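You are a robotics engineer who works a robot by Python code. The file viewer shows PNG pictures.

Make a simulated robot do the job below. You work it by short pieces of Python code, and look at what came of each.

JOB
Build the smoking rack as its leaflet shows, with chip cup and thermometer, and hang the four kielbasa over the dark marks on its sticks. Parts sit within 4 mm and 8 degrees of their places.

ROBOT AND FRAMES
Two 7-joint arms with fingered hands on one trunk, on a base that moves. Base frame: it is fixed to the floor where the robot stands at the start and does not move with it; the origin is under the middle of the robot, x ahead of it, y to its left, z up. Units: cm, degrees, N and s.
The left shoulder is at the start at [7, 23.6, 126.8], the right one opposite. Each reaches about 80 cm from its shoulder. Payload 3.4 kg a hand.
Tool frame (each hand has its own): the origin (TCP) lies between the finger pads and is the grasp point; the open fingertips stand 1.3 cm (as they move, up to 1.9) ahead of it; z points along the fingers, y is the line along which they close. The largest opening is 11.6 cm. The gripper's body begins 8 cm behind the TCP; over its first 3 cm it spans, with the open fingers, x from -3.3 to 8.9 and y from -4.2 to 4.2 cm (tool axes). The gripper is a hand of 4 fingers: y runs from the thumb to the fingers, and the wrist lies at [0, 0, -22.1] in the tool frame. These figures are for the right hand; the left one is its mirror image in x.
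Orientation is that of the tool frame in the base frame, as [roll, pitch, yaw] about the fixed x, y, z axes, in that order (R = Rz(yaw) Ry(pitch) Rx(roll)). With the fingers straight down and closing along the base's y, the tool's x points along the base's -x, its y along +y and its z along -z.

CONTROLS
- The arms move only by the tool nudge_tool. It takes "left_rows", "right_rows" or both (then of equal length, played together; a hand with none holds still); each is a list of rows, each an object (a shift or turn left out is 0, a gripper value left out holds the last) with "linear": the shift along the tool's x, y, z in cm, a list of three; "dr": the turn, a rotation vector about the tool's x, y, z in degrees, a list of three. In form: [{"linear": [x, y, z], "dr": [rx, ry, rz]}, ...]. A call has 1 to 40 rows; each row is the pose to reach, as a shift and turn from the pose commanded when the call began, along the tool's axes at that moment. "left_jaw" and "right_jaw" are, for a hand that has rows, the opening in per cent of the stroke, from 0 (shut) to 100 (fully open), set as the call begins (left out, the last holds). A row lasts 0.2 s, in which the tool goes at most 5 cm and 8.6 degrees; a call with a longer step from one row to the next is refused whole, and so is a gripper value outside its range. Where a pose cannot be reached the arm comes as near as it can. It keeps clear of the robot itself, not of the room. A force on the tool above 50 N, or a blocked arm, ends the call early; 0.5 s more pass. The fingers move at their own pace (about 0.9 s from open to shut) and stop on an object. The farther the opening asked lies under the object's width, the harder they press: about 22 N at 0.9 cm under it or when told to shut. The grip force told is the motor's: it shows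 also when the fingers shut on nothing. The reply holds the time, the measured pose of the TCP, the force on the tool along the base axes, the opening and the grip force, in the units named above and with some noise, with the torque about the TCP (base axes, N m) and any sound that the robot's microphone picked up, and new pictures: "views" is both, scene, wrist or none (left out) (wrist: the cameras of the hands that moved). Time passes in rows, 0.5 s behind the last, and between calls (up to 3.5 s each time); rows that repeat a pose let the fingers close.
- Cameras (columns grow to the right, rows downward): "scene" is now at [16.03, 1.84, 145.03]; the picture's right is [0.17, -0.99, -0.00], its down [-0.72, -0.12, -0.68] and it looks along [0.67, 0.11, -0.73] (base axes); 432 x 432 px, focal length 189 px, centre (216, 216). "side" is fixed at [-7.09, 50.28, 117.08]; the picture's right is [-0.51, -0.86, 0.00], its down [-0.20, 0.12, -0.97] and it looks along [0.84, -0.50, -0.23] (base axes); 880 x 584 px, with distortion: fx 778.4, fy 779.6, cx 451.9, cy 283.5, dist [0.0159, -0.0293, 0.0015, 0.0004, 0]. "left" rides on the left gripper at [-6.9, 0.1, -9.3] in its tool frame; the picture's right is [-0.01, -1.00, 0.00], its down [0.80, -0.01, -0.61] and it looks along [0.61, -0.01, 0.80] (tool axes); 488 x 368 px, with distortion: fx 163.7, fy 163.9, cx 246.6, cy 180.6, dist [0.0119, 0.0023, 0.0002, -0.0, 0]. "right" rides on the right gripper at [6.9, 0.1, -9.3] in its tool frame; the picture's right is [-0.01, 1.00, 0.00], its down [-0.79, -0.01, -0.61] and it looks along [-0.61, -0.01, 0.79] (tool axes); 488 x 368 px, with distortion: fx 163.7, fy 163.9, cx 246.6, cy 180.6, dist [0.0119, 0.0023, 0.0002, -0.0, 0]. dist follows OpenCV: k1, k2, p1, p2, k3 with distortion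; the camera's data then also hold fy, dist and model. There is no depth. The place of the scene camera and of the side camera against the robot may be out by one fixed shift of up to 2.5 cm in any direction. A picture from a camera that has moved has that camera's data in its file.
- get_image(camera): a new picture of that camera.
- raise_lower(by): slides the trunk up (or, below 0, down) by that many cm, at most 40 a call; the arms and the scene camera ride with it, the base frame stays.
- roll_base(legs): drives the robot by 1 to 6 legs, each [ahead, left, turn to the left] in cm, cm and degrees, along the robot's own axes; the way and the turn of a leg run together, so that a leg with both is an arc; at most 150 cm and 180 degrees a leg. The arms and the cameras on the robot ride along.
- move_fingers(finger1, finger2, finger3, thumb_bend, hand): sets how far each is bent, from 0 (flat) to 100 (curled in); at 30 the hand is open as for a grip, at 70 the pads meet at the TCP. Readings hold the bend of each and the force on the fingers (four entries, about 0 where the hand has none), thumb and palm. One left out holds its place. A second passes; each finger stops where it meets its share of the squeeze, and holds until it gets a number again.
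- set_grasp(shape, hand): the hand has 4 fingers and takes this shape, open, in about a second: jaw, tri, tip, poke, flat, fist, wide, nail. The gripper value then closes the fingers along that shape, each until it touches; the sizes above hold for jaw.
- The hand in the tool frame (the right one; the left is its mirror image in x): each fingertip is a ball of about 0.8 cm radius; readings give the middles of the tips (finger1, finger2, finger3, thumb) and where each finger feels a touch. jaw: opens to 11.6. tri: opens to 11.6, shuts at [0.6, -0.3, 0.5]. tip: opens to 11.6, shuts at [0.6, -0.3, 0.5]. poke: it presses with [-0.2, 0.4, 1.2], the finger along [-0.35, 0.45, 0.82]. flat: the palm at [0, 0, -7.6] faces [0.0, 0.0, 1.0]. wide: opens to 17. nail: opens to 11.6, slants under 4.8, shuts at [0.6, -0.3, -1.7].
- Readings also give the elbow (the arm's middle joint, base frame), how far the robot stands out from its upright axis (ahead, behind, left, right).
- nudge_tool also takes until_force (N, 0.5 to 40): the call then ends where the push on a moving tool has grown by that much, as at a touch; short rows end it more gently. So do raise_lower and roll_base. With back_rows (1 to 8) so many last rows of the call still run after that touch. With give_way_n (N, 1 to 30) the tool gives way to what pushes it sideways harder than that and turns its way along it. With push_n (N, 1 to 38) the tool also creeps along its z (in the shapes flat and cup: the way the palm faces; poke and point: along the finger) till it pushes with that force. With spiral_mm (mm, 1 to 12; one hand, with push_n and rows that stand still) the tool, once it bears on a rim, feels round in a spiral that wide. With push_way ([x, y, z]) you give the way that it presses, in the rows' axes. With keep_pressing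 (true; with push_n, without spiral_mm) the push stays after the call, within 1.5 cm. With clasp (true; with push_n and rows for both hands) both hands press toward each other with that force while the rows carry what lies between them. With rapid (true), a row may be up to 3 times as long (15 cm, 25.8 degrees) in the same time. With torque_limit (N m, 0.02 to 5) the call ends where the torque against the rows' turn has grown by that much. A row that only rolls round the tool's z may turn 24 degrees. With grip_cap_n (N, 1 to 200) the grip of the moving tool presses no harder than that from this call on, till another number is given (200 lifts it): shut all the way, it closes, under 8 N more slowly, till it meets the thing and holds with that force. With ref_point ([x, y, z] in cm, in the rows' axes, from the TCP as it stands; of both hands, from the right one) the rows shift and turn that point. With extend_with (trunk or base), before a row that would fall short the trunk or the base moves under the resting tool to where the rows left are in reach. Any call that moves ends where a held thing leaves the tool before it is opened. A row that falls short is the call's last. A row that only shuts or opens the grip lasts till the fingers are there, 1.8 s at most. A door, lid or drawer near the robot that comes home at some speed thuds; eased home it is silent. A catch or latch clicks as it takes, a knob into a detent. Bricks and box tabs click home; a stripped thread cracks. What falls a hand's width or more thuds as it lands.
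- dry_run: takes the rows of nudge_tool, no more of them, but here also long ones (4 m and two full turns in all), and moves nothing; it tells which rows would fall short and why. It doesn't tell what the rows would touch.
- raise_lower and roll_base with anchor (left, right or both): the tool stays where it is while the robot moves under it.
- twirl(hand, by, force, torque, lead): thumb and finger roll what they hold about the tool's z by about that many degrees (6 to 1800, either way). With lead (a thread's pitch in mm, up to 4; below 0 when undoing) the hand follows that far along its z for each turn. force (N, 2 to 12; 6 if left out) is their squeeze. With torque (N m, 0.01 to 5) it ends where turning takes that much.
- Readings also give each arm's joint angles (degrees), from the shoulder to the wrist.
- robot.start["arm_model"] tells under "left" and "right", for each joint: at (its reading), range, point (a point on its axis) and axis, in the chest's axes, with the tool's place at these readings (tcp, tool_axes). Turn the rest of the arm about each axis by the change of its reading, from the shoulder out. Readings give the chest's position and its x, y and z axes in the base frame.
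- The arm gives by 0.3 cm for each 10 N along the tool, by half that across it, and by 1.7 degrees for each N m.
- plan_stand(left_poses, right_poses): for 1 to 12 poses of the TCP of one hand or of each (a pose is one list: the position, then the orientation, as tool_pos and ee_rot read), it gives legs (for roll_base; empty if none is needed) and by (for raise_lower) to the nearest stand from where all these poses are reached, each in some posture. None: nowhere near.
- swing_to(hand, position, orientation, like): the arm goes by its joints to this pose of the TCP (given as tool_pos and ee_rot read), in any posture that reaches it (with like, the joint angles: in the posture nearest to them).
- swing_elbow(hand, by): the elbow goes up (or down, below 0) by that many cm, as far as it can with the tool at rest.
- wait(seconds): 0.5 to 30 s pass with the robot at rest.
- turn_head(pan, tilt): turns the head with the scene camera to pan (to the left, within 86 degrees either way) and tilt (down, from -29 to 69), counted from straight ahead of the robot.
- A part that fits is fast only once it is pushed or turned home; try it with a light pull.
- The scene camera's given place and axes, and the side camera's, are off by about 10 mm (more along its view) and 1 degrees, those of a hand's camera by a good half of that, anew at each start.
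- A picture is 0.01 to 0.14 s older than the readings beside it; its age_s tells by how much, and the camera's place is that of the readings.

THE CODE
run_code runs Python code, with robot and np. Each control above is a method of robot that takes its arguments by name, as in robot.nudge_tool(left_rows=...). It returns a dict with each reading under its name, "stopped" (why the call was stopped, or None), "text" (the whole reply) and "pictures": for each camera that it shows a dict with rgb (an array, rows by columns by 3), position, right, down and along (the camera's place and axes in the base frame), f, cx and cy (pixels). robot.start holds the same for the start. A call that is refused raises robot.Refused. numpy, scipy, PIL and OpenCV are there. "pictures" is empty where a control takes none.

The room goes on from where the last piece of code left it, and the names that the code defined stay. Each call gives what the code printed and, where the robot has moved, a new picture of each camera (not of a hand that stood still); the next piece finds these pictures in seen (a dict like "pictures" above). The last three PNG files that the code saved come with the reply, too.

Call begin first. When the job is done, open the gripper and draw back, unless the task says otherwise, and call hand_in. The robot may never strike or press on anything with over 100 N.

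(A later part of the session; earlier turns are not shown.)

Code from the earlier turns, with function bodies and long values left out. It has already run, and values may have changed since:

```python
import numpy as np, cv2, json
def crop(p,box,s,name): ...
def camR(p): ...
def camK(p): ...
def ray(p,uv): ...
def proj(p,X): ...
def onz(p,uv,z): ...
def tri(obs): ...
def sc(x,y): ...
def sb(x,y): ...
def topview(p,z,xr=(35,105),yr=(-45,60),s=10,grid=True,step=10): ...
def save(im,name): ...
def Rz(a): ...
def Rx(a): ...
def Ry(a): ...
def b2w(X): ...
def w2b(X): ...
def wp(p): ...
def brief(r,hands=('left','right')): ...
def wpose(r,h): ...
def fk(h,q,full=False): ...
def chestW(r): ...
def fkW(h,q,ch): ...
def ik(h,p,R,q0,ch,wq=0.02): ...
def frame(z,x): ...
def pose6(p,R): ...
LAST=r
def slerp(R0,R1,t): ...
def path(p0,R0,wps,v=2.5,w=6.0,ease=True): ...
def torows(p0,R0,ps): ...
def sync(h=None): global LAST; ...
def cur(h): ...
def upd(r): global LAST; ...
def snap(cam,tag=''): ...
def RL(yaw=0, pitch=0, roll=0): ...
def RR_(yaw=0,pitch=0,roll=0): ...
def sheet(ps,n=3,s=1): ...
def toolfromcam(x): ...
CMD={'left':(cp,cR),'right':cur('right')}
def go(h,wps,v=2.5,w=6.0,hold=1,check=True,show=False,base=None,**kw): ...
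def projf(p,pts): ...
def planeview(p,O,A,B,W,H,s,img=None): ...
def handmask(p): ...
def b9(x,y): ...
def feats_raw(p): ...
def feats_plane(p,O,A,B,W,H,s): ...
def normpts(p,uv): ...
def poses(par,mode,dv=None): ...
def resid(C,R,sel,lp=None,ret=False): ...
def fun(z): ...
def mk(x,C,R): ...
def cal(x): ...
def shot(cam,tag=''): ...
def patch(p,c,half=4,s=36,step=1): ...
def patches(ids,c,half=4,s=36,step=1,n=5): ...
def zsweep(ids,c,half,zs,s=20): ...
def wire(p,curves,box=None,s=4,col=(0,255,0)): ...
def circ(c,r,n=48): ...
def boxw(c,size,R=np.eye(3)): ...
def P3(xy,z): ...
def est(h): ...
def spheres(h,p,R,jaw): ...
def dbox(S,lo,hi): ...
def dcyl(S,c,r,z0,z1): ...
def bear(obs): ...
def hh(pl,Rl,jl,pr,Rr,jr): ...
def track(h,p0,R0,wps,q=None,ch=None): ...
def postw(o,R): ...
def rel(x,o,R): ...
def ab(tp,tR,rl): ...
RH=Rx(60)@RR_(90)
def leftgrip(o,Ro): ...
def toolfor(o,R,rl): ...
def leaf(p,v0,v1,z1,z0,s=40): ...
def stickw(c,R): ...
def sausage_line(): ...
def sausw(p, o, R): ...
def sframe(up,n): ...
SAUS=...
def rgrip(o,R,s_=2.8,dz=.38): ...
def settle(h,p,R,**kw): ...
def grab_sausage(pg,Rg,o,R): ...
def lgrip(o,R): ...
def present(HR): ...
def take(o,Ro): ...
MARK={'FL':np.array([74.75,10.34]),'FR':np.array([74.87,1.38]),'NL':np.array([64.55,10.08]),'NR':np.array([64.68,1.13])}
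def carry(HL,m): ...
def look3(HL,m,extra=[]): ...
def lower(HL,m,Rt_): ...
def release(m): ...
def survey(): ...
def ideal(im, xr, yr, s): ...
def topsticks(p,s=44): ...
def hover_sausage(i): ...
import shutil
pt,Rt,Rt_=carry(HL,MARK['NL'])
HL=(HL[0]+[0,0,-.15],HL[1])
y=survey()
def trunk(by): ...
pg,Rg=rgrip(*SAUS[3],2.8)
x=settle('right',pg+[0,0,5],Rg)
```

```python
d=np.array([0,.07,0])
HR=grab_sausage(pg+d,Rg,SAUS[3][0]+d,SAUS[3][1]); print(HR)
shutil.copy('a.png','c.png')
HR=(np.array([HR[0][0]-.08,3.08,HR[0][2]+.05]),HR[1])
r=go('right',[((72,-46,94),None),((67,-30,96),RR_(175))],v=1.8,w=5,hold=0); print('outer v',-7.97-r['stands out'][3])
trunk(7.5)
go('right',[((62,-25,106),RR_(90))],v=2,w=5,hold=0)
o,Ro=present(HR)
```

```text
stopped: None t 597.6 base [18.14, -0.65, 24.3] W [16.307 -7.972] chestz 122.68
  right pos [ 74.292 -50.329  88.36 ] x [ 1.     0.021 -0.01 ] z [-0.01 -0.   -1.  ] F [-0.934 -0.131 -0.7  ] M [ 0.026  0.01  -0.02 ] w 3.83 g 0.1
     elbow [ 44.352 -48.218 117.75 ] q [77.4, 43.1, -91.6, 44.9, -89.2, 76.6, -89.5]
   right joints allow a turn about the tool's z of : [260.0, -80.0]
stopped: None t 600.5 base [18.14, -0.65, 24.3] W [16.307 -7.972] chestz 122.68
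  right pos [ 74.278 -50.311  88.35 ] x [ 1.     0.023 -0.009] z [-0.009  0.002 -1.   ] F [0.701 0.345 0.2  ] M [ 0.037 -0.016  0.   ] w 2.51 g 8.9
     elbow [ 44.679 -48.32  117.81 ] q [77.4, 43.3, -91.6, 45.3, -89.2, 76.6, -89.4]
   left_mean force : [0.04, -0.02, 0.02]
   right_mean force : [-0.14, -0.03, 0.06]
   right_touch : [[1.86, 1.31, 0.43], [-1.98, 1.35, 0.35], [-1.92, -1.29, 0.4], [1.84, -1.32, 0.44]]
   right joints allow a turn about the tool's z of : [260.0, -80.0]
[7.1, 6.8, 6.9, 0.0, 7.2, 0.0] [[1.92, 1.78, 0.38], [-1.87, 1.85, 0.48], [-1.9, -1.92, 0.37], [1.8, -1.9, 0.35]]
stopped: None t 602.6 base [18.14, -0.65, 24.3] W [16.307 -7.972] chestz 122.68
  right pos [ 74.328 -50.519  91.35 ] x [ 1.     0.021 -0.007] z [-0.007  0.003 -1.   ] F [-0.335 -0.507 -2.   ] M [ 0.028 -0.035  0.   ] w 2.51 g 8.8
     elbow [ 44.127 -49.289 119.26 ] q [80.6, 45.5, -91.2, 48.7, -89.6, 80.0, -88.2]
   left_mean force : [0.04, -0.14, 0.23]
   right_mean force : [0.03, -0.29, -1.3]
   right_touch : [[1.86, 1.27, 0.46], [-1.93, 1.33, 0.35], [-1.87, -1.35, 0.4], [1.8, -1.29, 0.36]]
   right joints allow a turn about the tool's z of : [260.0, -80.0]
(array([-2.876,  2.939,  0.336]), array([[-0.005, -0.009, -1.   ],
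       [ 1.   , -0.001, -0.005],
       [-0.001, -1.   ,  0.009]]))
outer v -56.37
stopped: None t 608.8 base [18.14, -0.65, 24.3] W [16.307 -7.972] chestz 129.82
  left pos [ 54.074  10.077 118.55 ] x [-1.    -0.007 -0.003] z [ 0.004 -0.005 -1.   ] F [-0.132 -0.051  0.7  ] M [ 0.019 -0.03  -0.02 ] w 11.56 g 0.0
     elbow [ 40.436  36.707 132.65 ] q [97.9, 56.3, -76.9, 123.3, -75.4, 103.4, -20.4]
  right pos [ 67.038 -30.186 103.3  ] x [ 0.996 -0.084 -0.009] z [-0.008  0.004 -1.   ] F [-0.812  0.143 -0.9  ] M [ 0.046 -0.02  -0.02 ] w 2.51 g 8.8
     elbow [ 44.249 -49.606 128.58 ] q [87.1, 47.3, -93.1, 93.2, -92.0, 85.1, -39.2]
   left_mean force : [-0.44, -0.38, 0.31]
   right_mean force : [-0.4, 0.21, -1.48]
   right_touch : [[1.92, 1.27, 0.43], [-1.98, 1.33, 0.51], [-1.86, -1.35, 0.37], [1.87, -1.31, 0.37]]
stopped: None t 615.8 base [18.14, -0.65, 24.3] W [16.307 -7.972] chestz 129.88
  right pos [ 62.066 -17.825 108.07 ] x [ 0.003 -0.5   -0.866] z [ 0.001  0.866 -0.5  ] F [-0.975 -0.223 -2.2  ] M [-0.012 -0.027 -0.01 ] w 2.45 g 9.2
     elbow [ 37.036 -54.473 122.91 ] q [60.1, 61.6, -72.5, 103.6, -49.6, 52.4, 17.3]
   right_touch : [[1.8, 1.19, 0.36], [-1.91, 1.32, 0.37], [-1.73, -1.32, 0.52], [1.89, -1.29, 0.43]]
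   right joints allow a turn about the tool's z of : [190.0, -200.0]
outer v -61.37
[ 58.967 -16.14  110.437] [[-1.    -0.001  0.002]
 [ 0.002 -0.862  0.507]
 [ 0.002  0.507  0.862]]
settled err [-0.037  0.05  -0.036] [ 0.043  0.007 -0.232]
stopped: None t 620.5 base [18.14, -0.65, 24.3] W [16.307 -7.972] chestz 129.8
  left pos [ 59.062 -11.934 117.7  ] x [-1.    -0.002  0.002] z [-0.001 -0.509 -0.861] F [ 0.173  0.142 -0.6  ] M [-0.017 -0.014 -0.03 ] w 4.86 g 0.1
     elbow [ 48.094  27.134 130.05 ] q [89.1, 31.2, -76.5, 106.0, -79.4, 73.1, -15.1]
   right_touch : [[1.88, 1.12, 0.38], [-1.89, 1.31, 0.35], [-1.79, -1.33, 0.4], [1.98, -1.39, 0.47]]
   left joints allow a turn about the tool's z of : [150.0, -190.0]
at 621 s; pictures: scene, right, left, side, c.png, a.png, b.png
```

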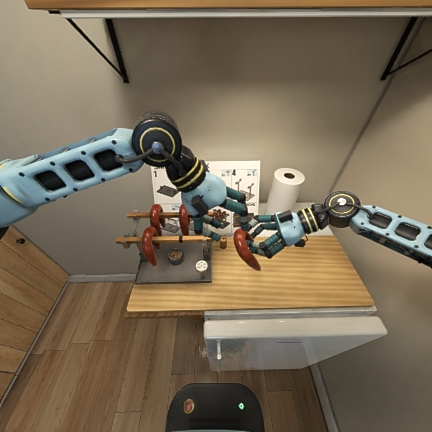

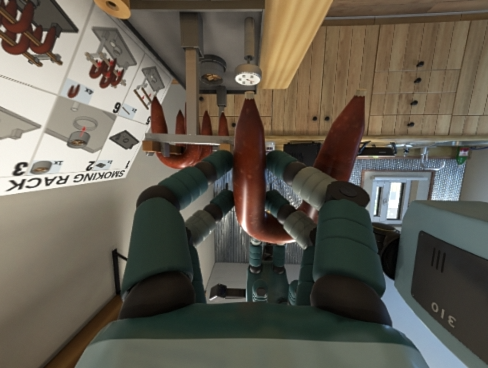

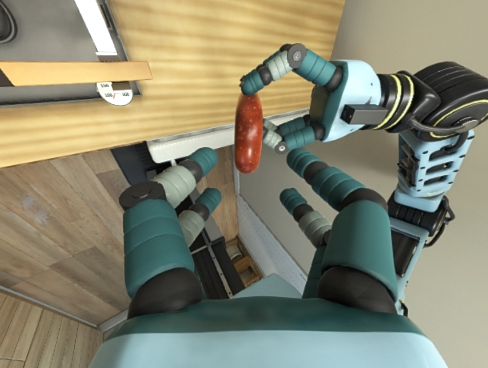

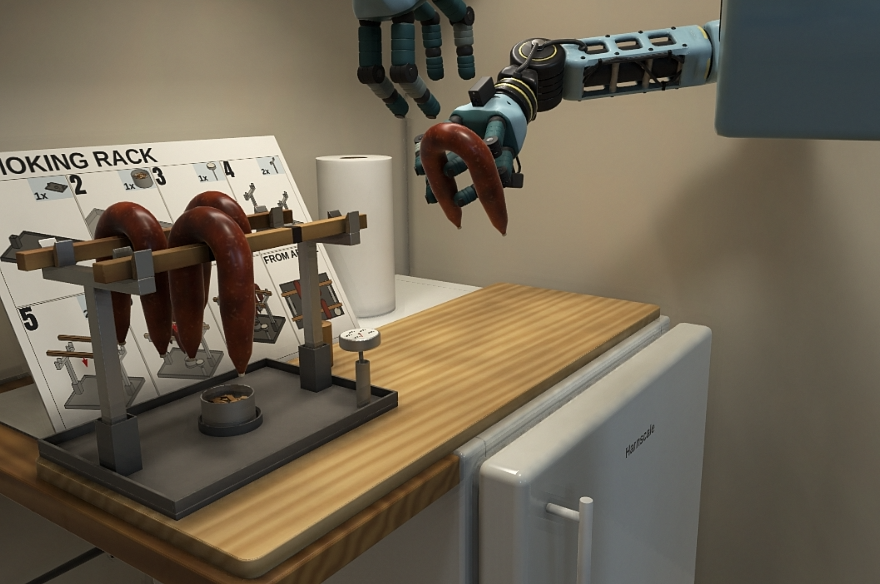

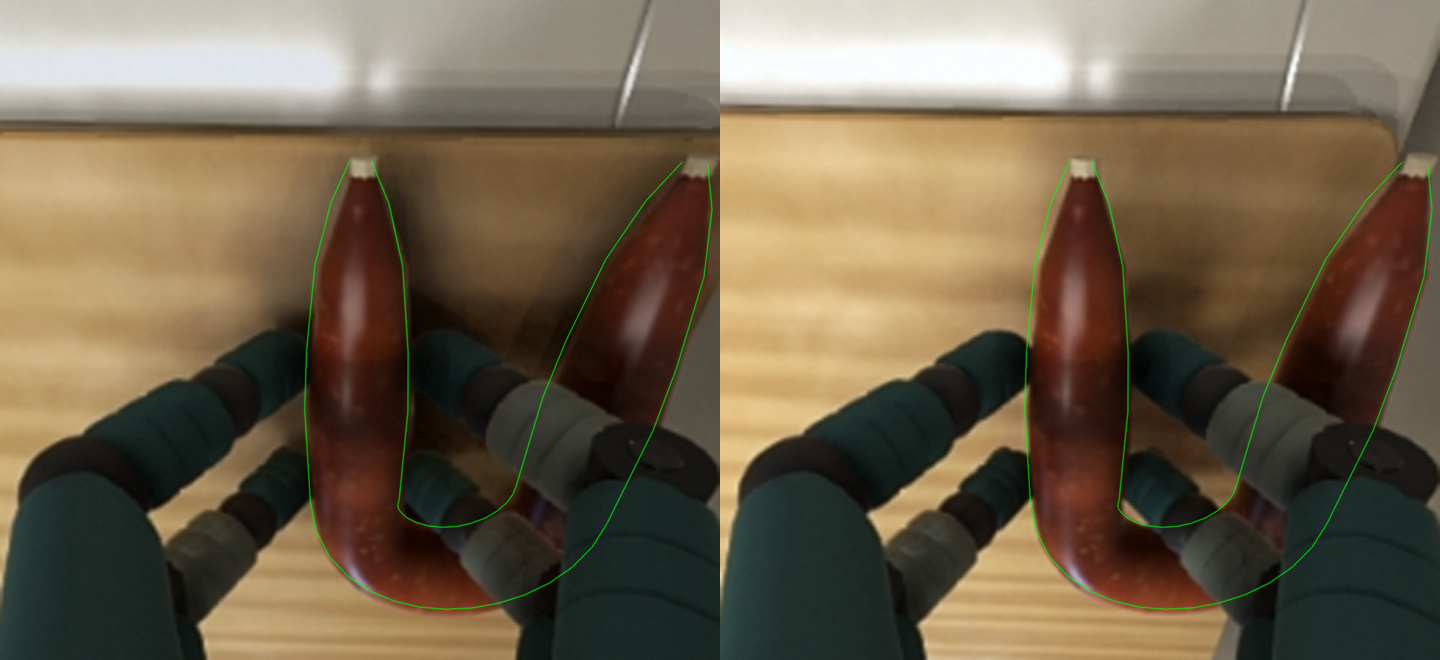

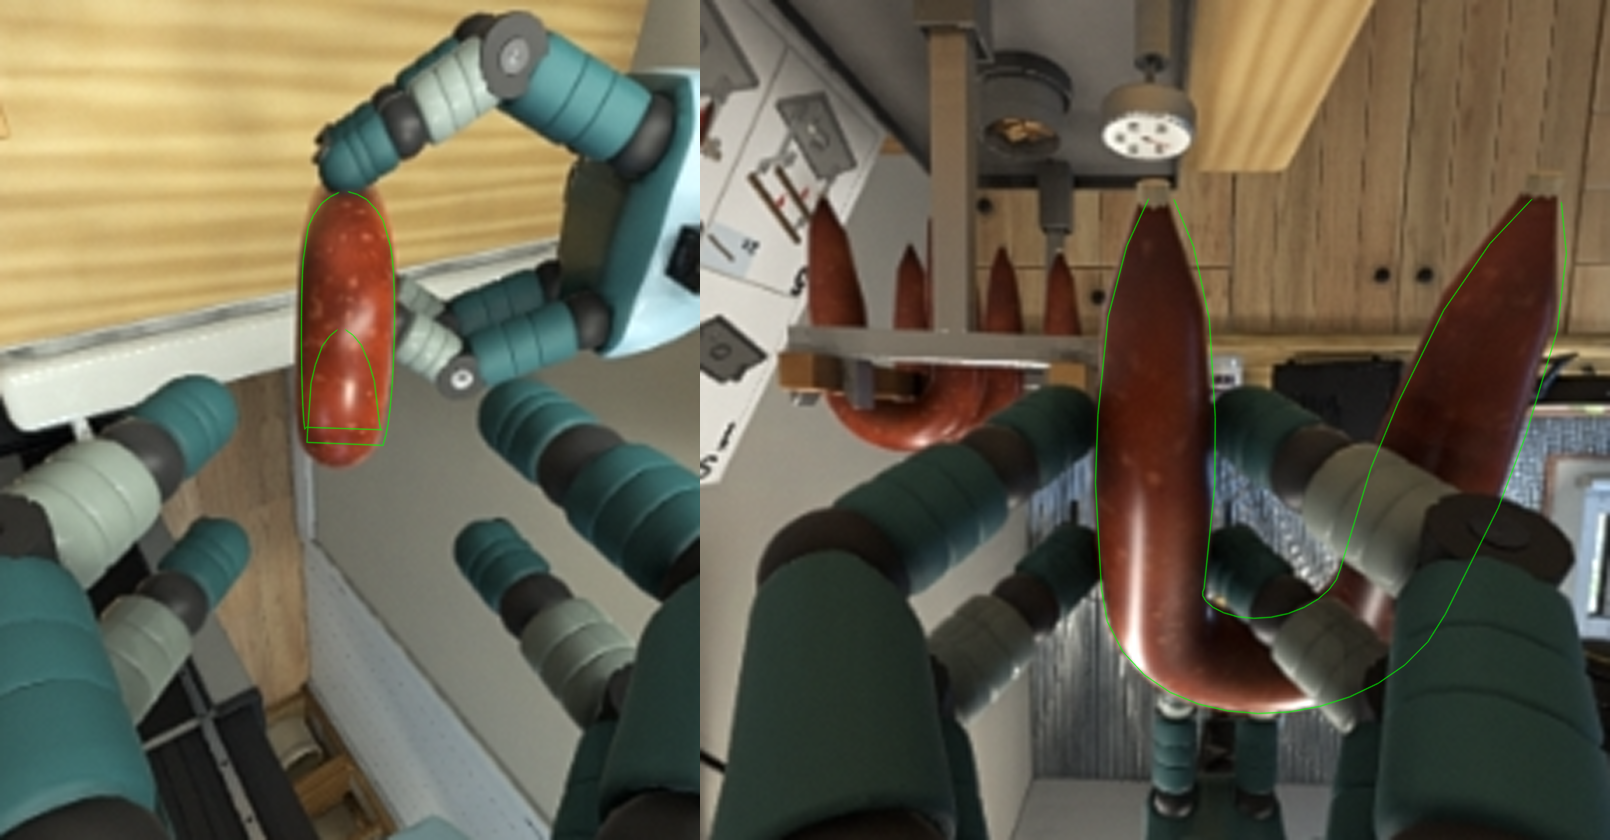

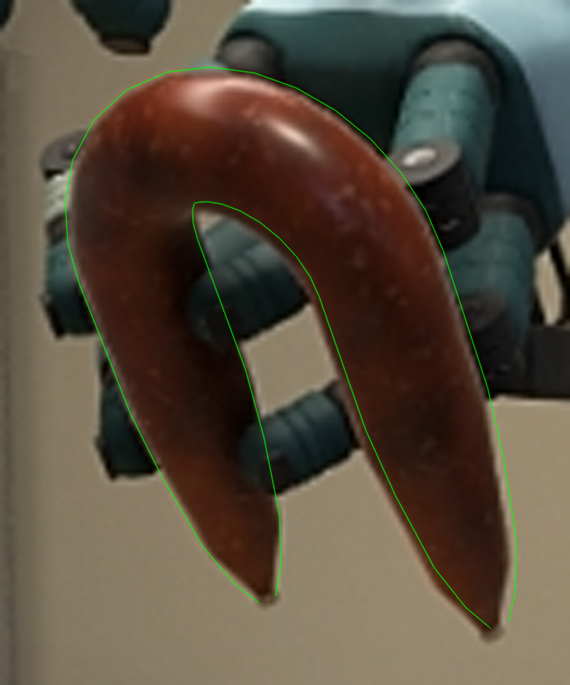

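```python
o=o+[0,.08,-.1]
HL=take(o,Ro);print(HL); shutil.copy('b.png','c.png')
assert min(np.array(LAST['left_finger forces'])[[0,1,2,4]])>4
HL=(np.array([HL[0][0],-.04,HL[0][2]]),HL[1])
MARK['NR']=np.array([65.08,1.1])
pt,Rt,Rt_=carry(HL,MARK['NR'])
go('right',[((60,-20,108),RH)],jaw=100)
look3(HL,MARK['NR'])
```

```text
settled err [-0.026 -0.06   0.07 ] [ 0.008 -0.016  0.216]
stopped: None t 626.1 base [18.14, -0.65, 24.3] W [16.307 -7.972] chestz 129.8
  left pos [ 59.06  -14.594 112.61 ] x [-1.     0.009  0.002] z [-0.006 -0.506 -0.863] F [-0.488 -1.096  0.6  ] M [ 0.003  0.031 -0.09 ] w 2.57 g 10.3
     elbow [ 48.953  25.646 127.92 ] q [84.9, 27.0, -80.7, 104.0, -85.2, 68.2, -14.9]
  right pos [ 62.044 -17.947 108.   ] x [ 0.002 -0.502 -0.865] z [ 0.     0.865 -0.502] F [ 0.488  1.096 -1.   ] M [-0.06   0.038  0.05 ] w 2.48 g 8.5
     elbow [ 37.094 -54.587 123.29 ] q [62.2, 62.0, -74.9, 103.8, -48.4, 51.7, 16.8]
   left_mean force : [0.17, -0.8, 0.19]
   left_touch : [[-1.8, 1.21, 0.45], [1.99, 1.32, 0.4], [1.83, -1.37, 0.41], [-1.83, -1.26, 0.42]]
   right_mean force : [-0.15, 0.85, -1.18]
   right_touch : [[1.78, 1.28, 0.39], [-1.9, 1.3, 0.42], [-1.79, -1.27, 0.39], [1.91, -1.37, 0.38]]
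   left joints allow a turn about the tool's z of : [150.0, -190.0]
[6.3, 7.6, 6.7, 0.0, 7.6, 0.0] [6.2, 7.0, 6.5, 0.0, 6.8, 0.0]
(array([ 0.113, -0.047,  2.718]), array([[ 1.   , -0.006,  0.003],
       [-0.006, -1.   ,  0.001],
       [ 0.003, -0.001, -1.   ]]))
stopped: None t 636.0 base [18.14, -0.65, 24.3] W [16.307 -7.972] chestz 129.8
  left pos [ 65.239   1.275 119.33 ] x [-1.    -0.017  0.002] z [-0.002  0.005 -1.   ] F [-0.559 -0.517 -1.5  ] M [-0.005  0.013  0.   ] w 2.49 g 10.1
     elbow [ 48.361  25.79  135.01 ] q [101.4, 28.0, -84.0, 88.0, -80.3, 101.8, -27.4]
   left_touch : [[-1.78, 1.18, 0.38], [1.91, 1.28, 0.45], [1.83, -1.35, 0.38], [-1.9, -1.27, 0.36]]
   left joints allow a turn about the tool's z of : [140.0, -200.0]
settled err [ 0.007  0.069 -0.026] [ 0.1   -0.001  0.162]
sausage [ 65.086   1.062 116.569] [ 0.014 -1.     0.002] [-0.     0.002  1.   ]
at 638 s; pictures: scene, right, left, side, c.png, a.png, b.png
```

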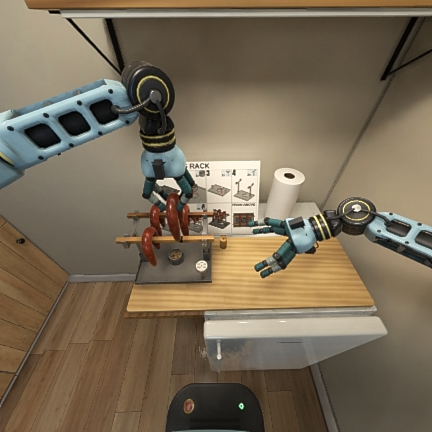

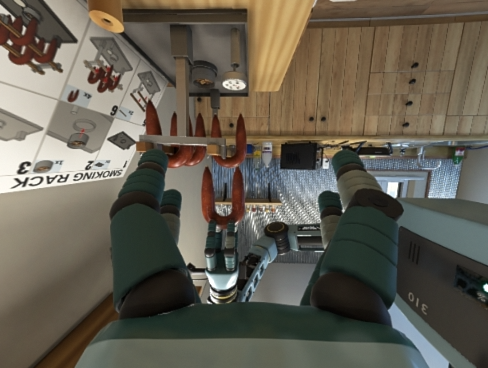

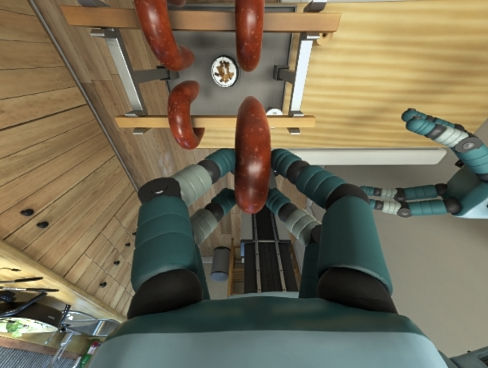

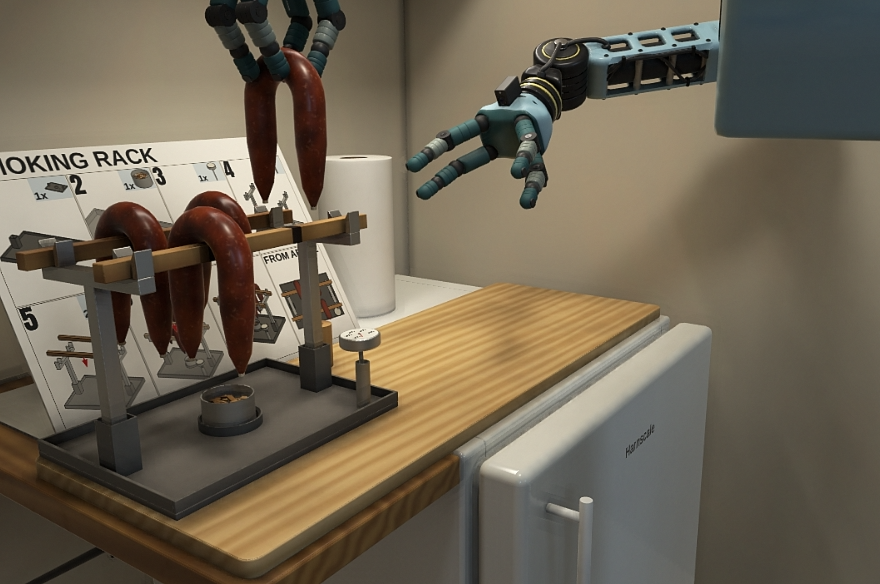

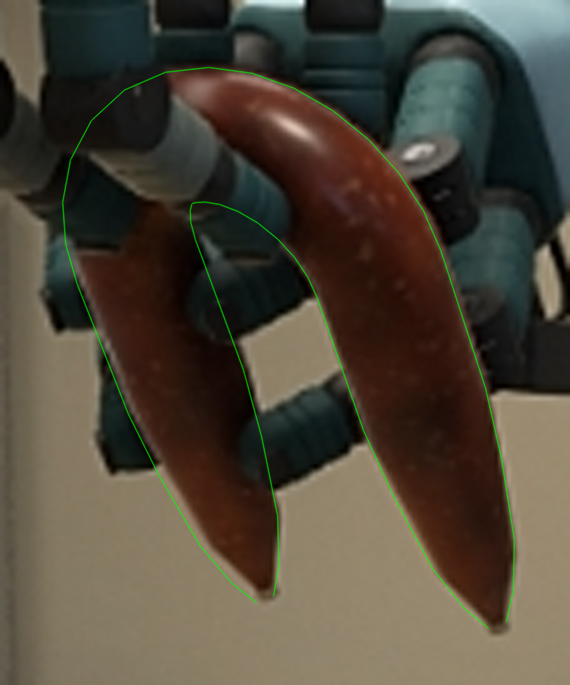

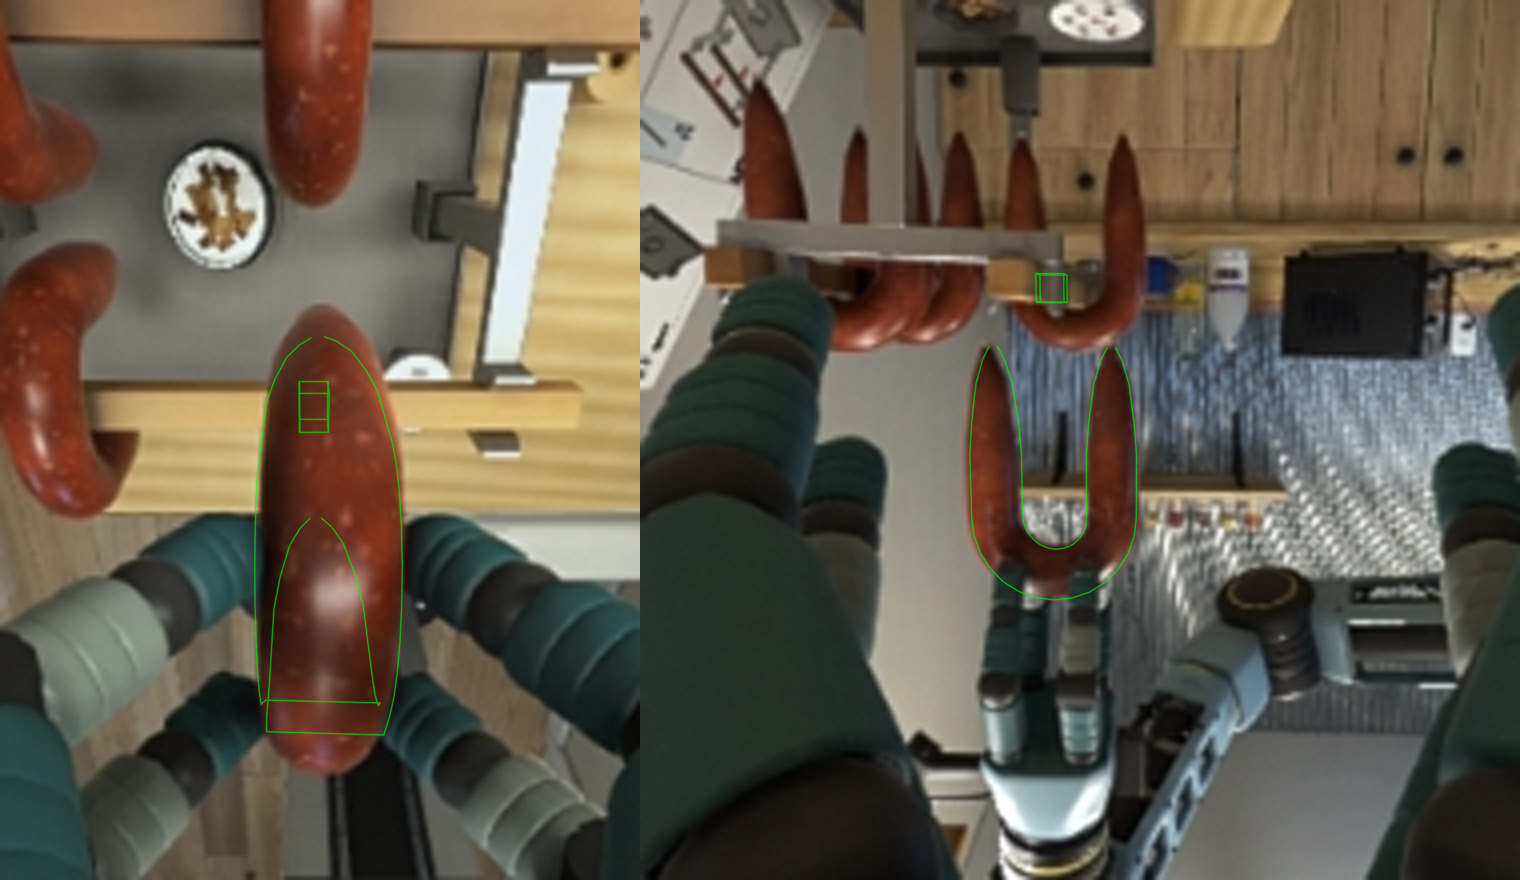

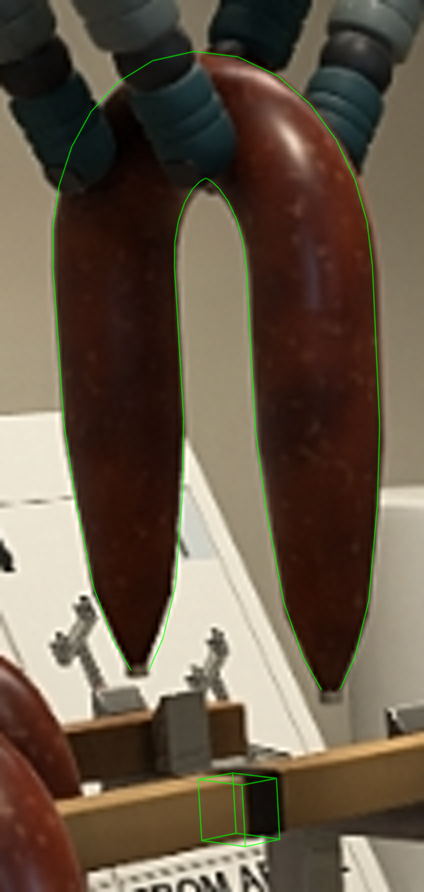

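```python
print(MARK)
o,R=lower(HL,MARK['NR'],Rt_)
print(o,R)
```

```text
{'FL': array([74.75, 10.34]), 'FR': array([75.1 ,  1.35]), 'NL': array([64.93, 10.08]), 'NR': array([65.08,  1.1 ])}
settled err [-0.099 -0.106 -0.079] [-0.476  0.285  0.102]
stopped: stopped in row 10 (left hand): the force on the tool changed by as much as was asked; the commanded pose now lies on the row's line, as far along as the tool got t 646.9 base [18.14, -0.65, 24.3] W [16.307 -7.972] chestz 129.8
  left pos [ 65.119   1.449 106.94 ] x [-1.   -0.01 -0.  ] z [-0.     0.009 -1.   ] F [-0.538  0.021 -0.7  ] M [-0.012 -0.027 -0.03 ] w 2.59 g 9.7
     elbow [ 48.533  27.037 129.73 ] q [89.8, 30.5, -90.6, 93.1, -90.4, 89.5, -26.7]
   left_touch : [[-1.77, 1.2, 0.34], [1.89, 1.33, 0.43], [1.93, -1.27, 0.3], [-1.88, -1.34, 0.4]]
   left joints allow a turn about the tool's z of : [140.0, -200.0]
   stopped in row 10 (left hand) : the force on the tool changed by as much as was asked; the commanded pose now lies on the row's line, as far along as the tool got
sausage [ 65.02    1.393 104.189] [ 0.017 -1.    -0.007] [-0.003 -0.007  1.   ]
[ 65.02    1.393 104.189] [[-1.     0.017 -0.003]
 [-0.017 -1.    -0.007]
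 [-0.003 -0.007  1.   ]]
at 647 s; pictures: scene, left, side, a.png, b.png
```

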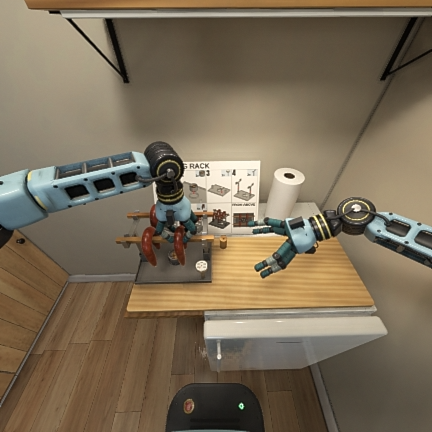

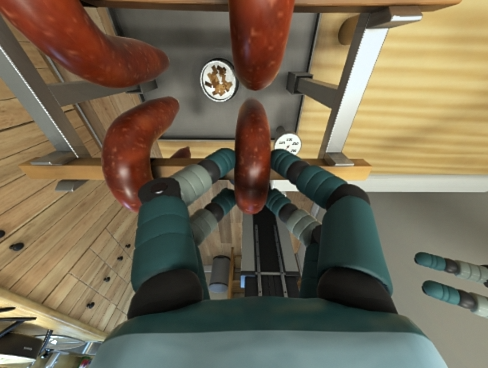

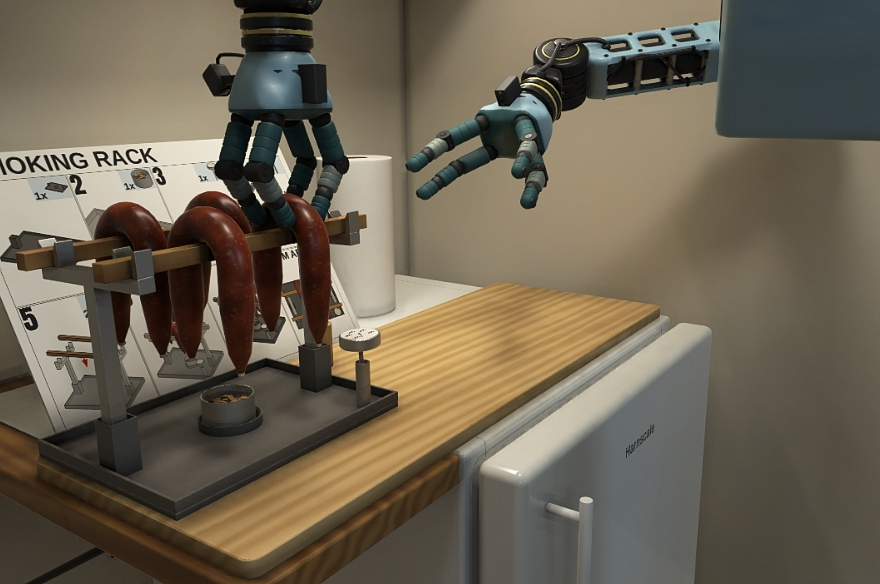

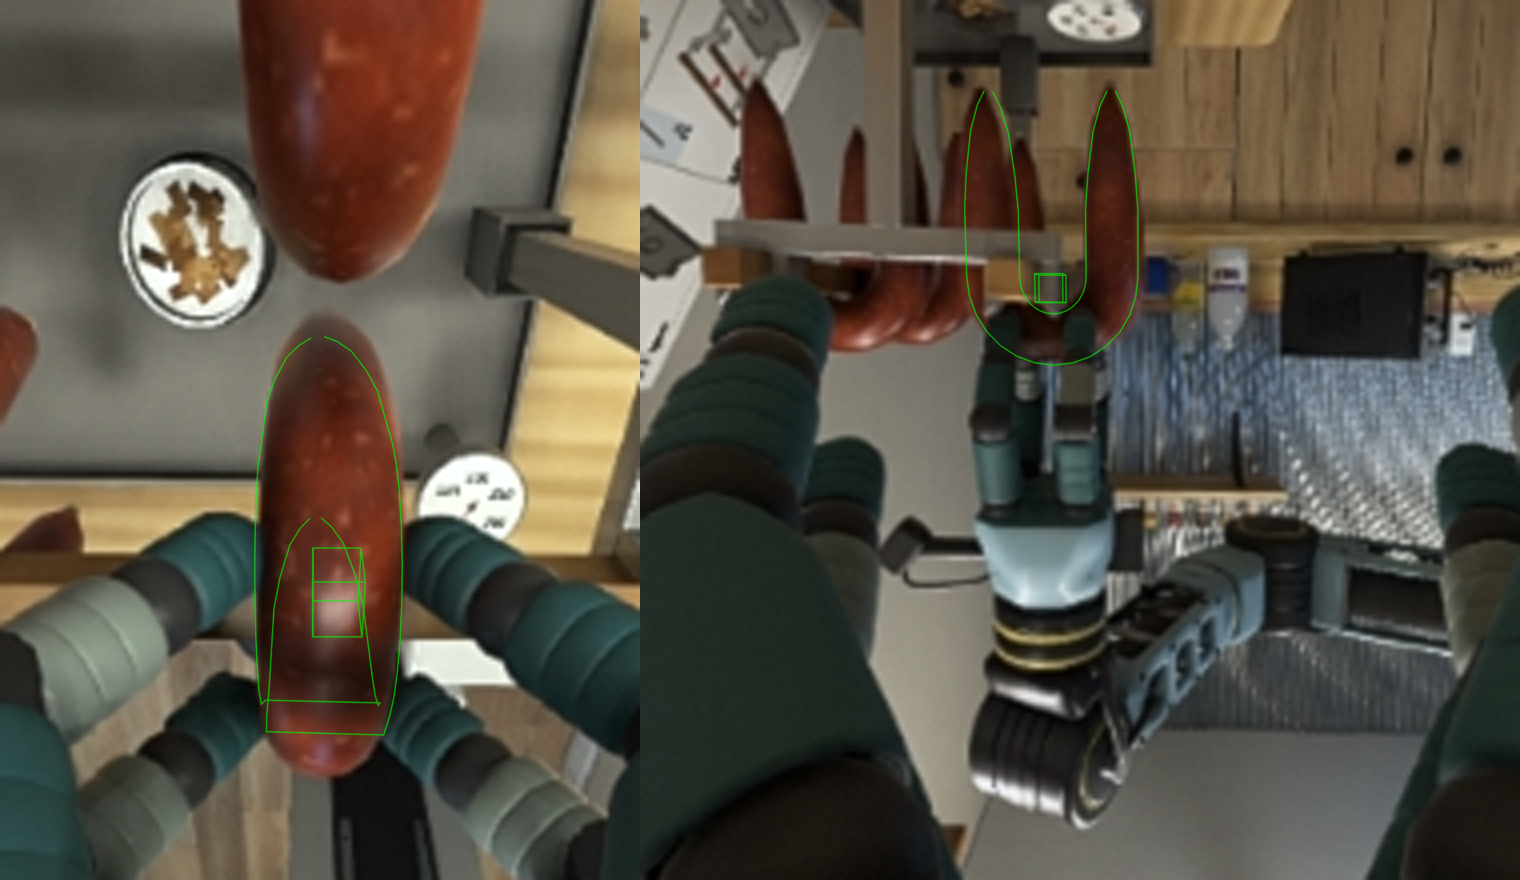

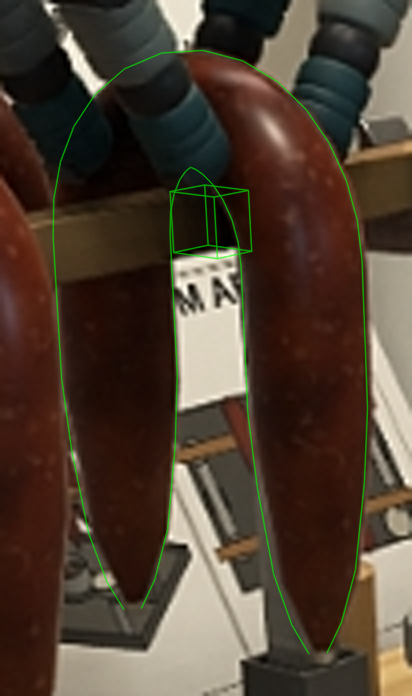

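```python
print(CMD['left'][0], cur('left')[0])
pt,Rt=toolfor(P3(MARK['NR'],104.7),Rt_,HL); print(pt)
go('left',[(CMD['left'][0]+[0,0,.5],None)],v=.3)
go('left',[(CMD['left'][0]+[0,-.3,0],None)],v=.15,hold=3,show=True)
o,R=look3(HL,MARK['NR'])
```

```text
[ 65.119   1.449 106.94 ] [ 65.119   1.449 106.94 ]
[ 65.201   1.14  107.417]
stopped: None t 648.7 base [18.14, -0.65, 24.3] W [16.307 -7.972] chestz 129.8
  left pos [ 65.259   0.828 107.55 ] x [-1.   -0.01 -0.  ] z [-0.     0.005 -1.   ] F [-0.132 -0.051 -1.3  ] M [ 0.009 -0.004  0.03 ] w 2.59 g 9.8
     elbow [ 48.686  26.717 129.88 ] q [90.3, 29.9, -90.3, 92.8, -90.1, 90.1, -26.4]
   left_mean force : [-0.26, 0.11, -1.59]
   left_touch : [[-1.83, 1.19, 0.32], [1.93, 1.29, 0.44], [1.89, -1.22, 0.3], [-1.95, -1.3, 0.47]]
   right_mean force : [-0.05, 0.11, -0.28]
   left joints allow a turn about the tool's z of : [140.0, -200.0]
sausage [ 65.161   0.854 104.761] [ 0.017 -1.    -0.006] [-0.003 -0.006  1.   ]
at 649 s; pictures: scene, left, side, a.png, b.png
```

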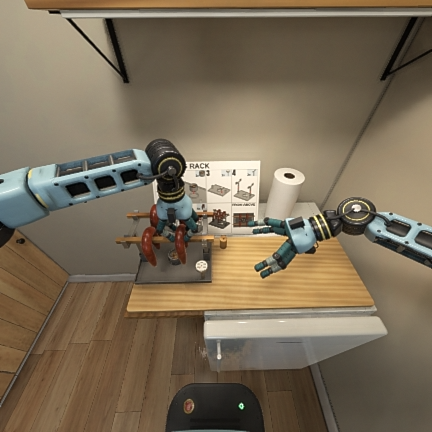

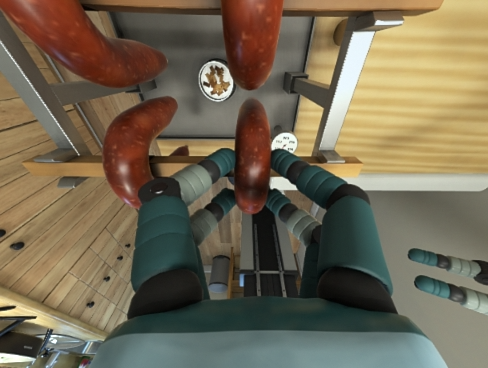

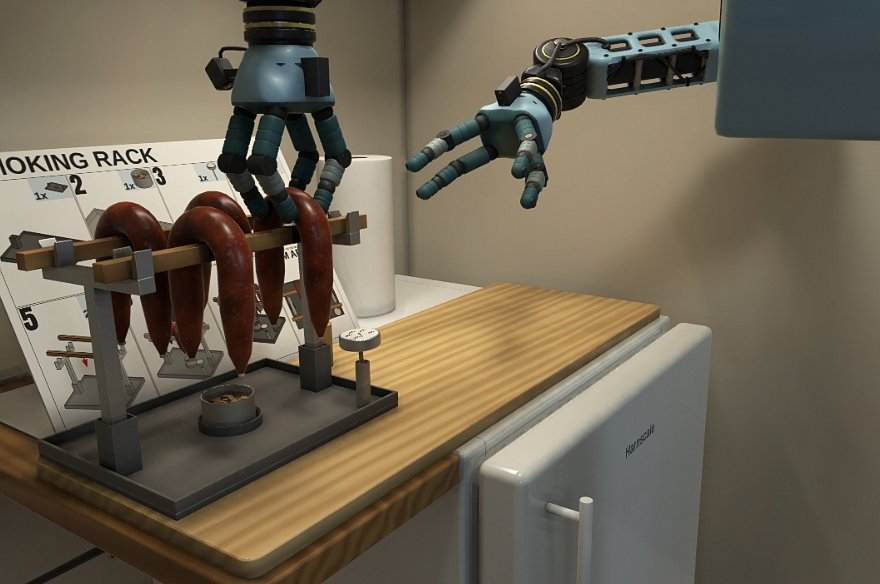

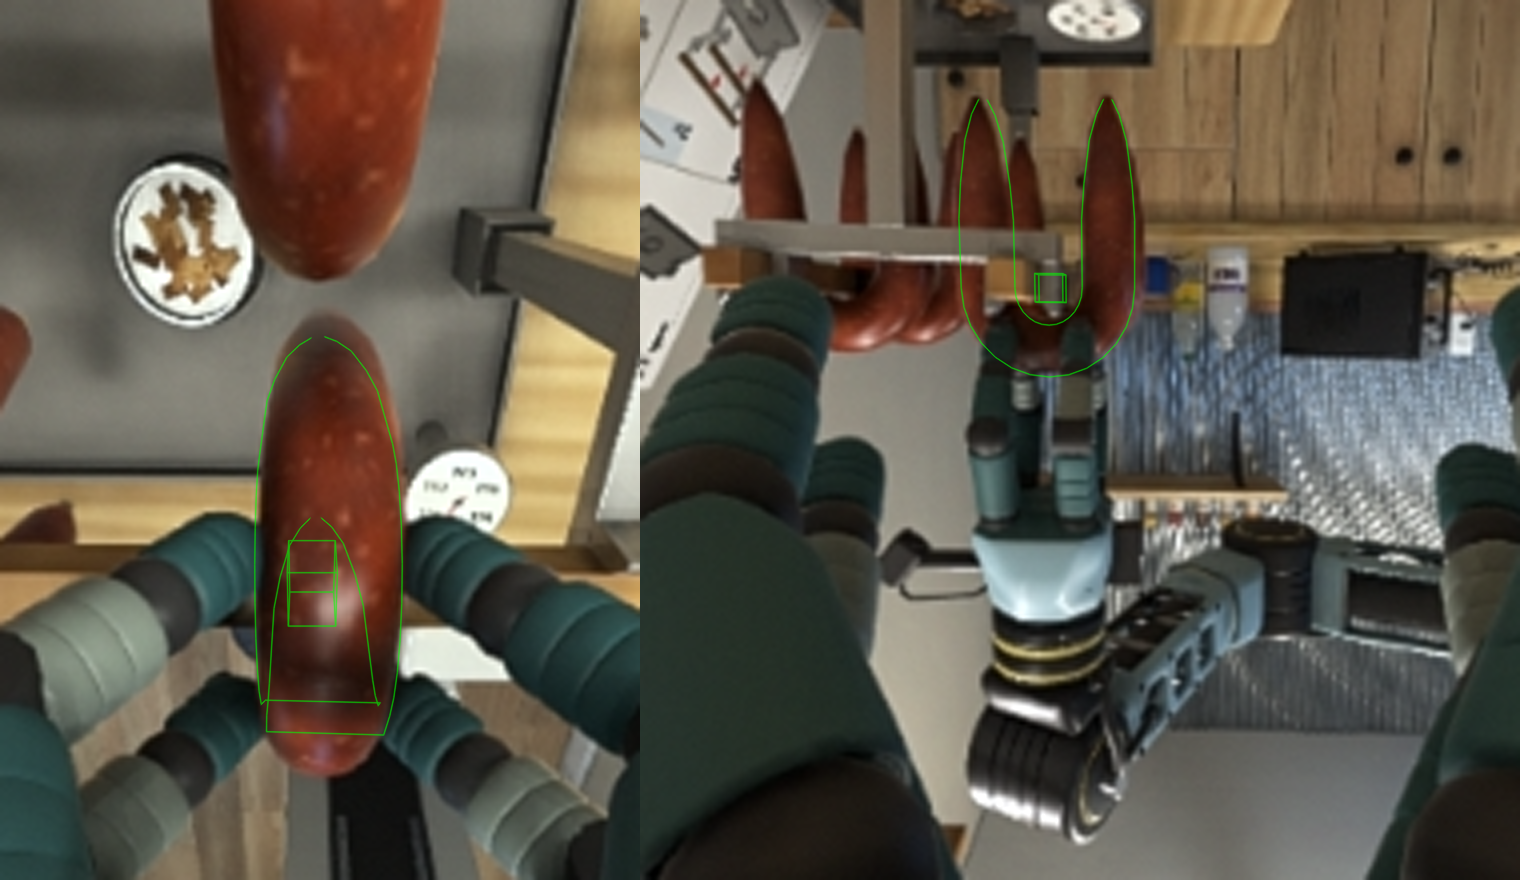

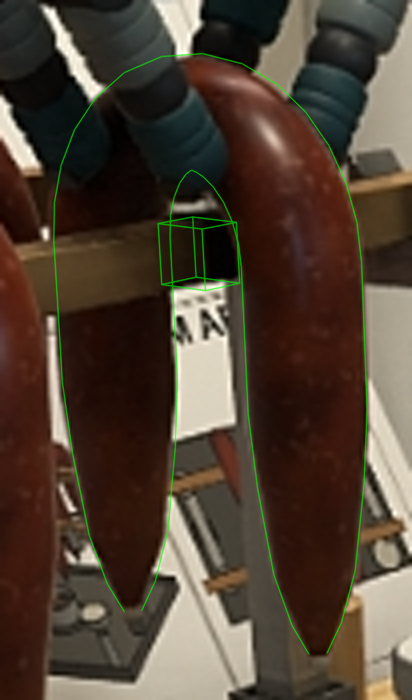

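```python
pt,Rt=toolfor(P3(MARK['NR'],104.45),Rt_,HL); print(pt)
settle('left',pt,Rt)
r=go('left',[(CMD['left'][0]+[0,0,-.3],None)],v=.1,hold=4,show=True)
o,R=look3(HL,MARK['NR'])
```

```text
[ 65.201   1.14  107.167]
settled err [-0.05   0.001  0.075] [0.132 0.146 0.104]
stopped: None t 651.0 base [18.14, -0.65, 24.3] W [16.307 -7.972] chestz 129.8
  left pos [ 65.248   1.173 107.04 ] x [-1.    -0.01   0.002] z [-0.002 -0.002 -1.   ] F [ 0.213 -0.751 -1.2  ] M [-0.026 -0.01  -0.02 ] w 2.59 g 10.0
     elbow [ 48.374  26.999 129.47 ] q [89.6, 30.6, -90.4, 93.2, -90.4, 89.3, -26.6]
   left_mean force : [0.02, 0.11, -1.56]
   left_touch : [[-1.9, 1.2, 0.38], [1.91, 1.27, 0.35], [1.85, -1.32, 0.24], [-1.9, -1.23, 0.38]]
   right_mean force : [-0.12, 0.04, -0.09]
   left joints allow a turn about the tool's z of : [140.0, -200.0]
sausage [ 65.124   1.083 104.238] [ 0.017 -1.     0.002] [-0.003  0.002  1.   ]
at 651 s; pictures: scene, left, side, a.png, b.png
```

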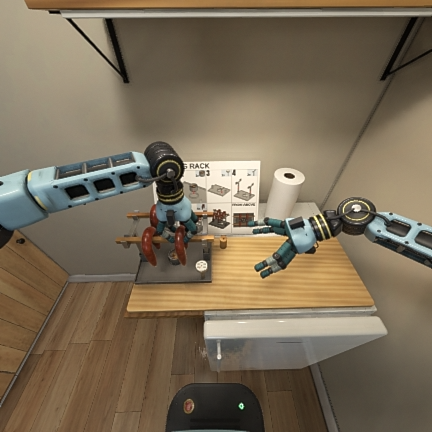

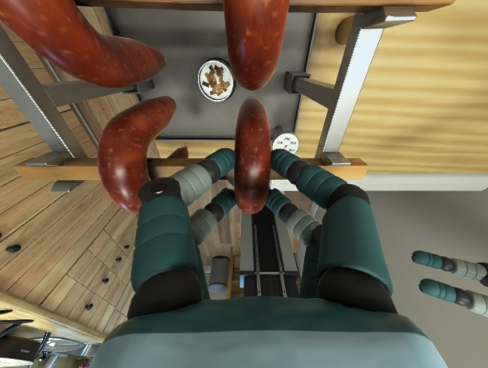

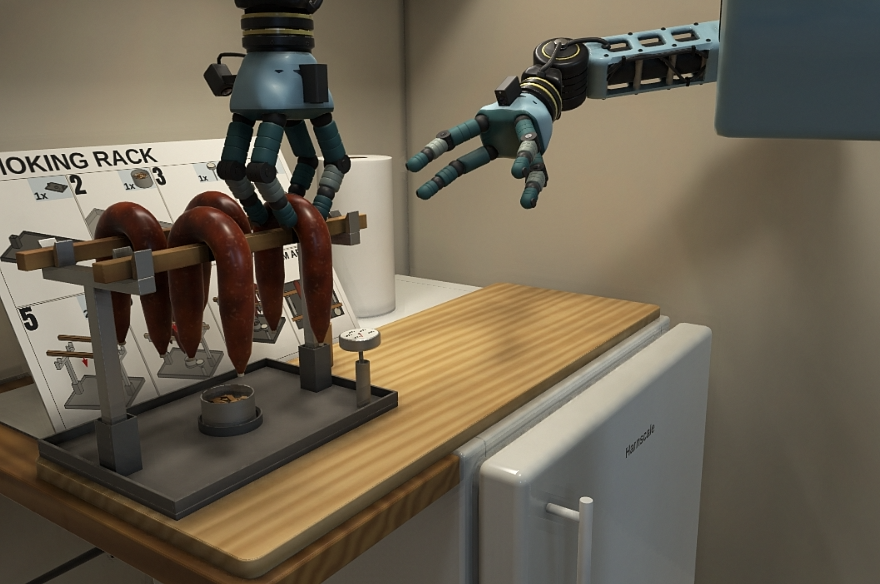

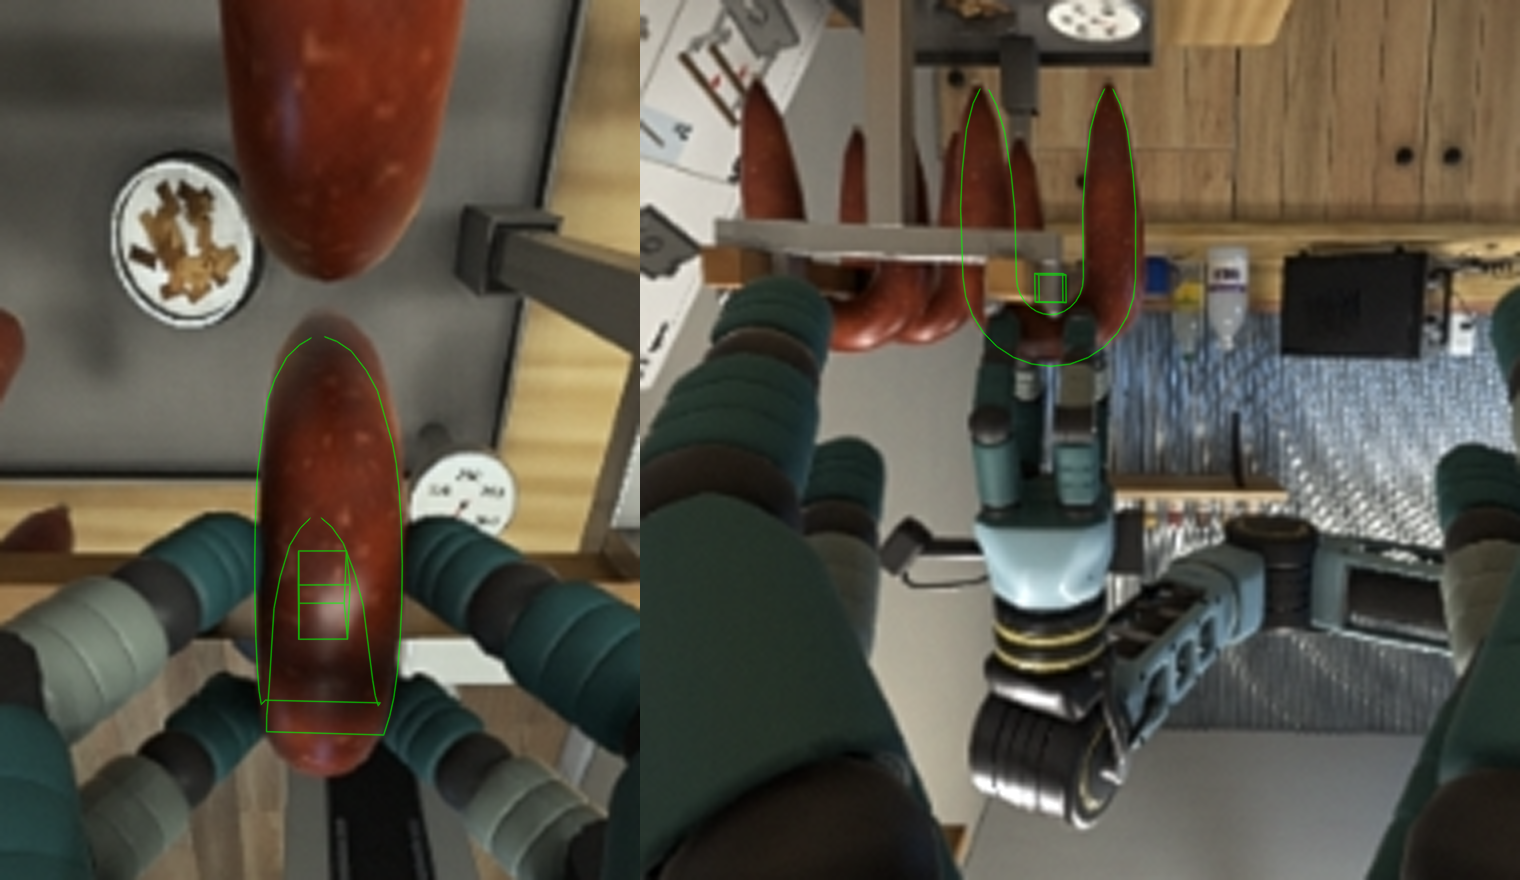

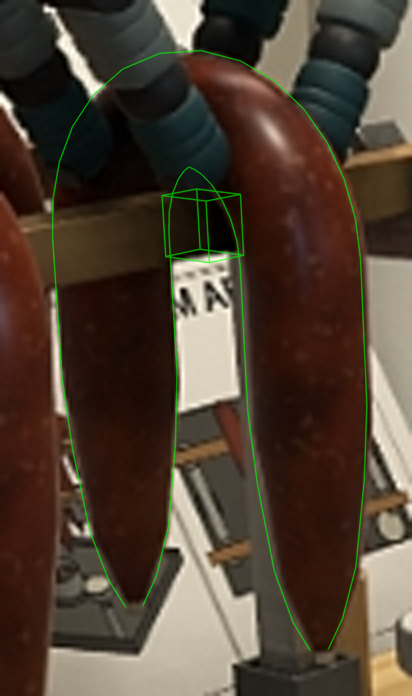

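```python
r=go('left',[(CMD['left'][0]+[0,0,-.2],None)],v=.1,hold=4,show=True)
o,R=look3(HL,MARK['NR'])
```

```text
stopped: None t 652.3 base [18.14, -0.65, 24.3] W [16.307 -7.972] chestz 129.71
  left pos [ 65.214   1.023 106.83 ] x [-1.    -0.01   0.002] z [-0.002 -0.002 -1.   ] F [-0.985  0.001  2.1  ] M [-0.011  0.049  0.02 ] w 2.6 g 9.8
     elbow [ 48.321  26.782 129.74 ] q [89.5, 30.4, -90.4, 92.9, -90.4, 89.2, -26.8]
   left_mean force : [-1.09, -0.02, 2.48]
   left_touch : [[-1.89, 1.22, 0.4], [1.87, 1.28, 0.31], [1.94, -1.3, 0.28], [-1.98, -1.26, 0.38]]
   right_mean force : [0.24, -0.12, 0.06]
   left joints allow a turn about the tool's z of : [140.0, -200.0]
sausage [ 65.123   1.046 104.105] [ 0.017 -1.     0.003] [-0.003  0.003  1.   ]
at 652 s; pictures: scene, side, a.png, b.png
```

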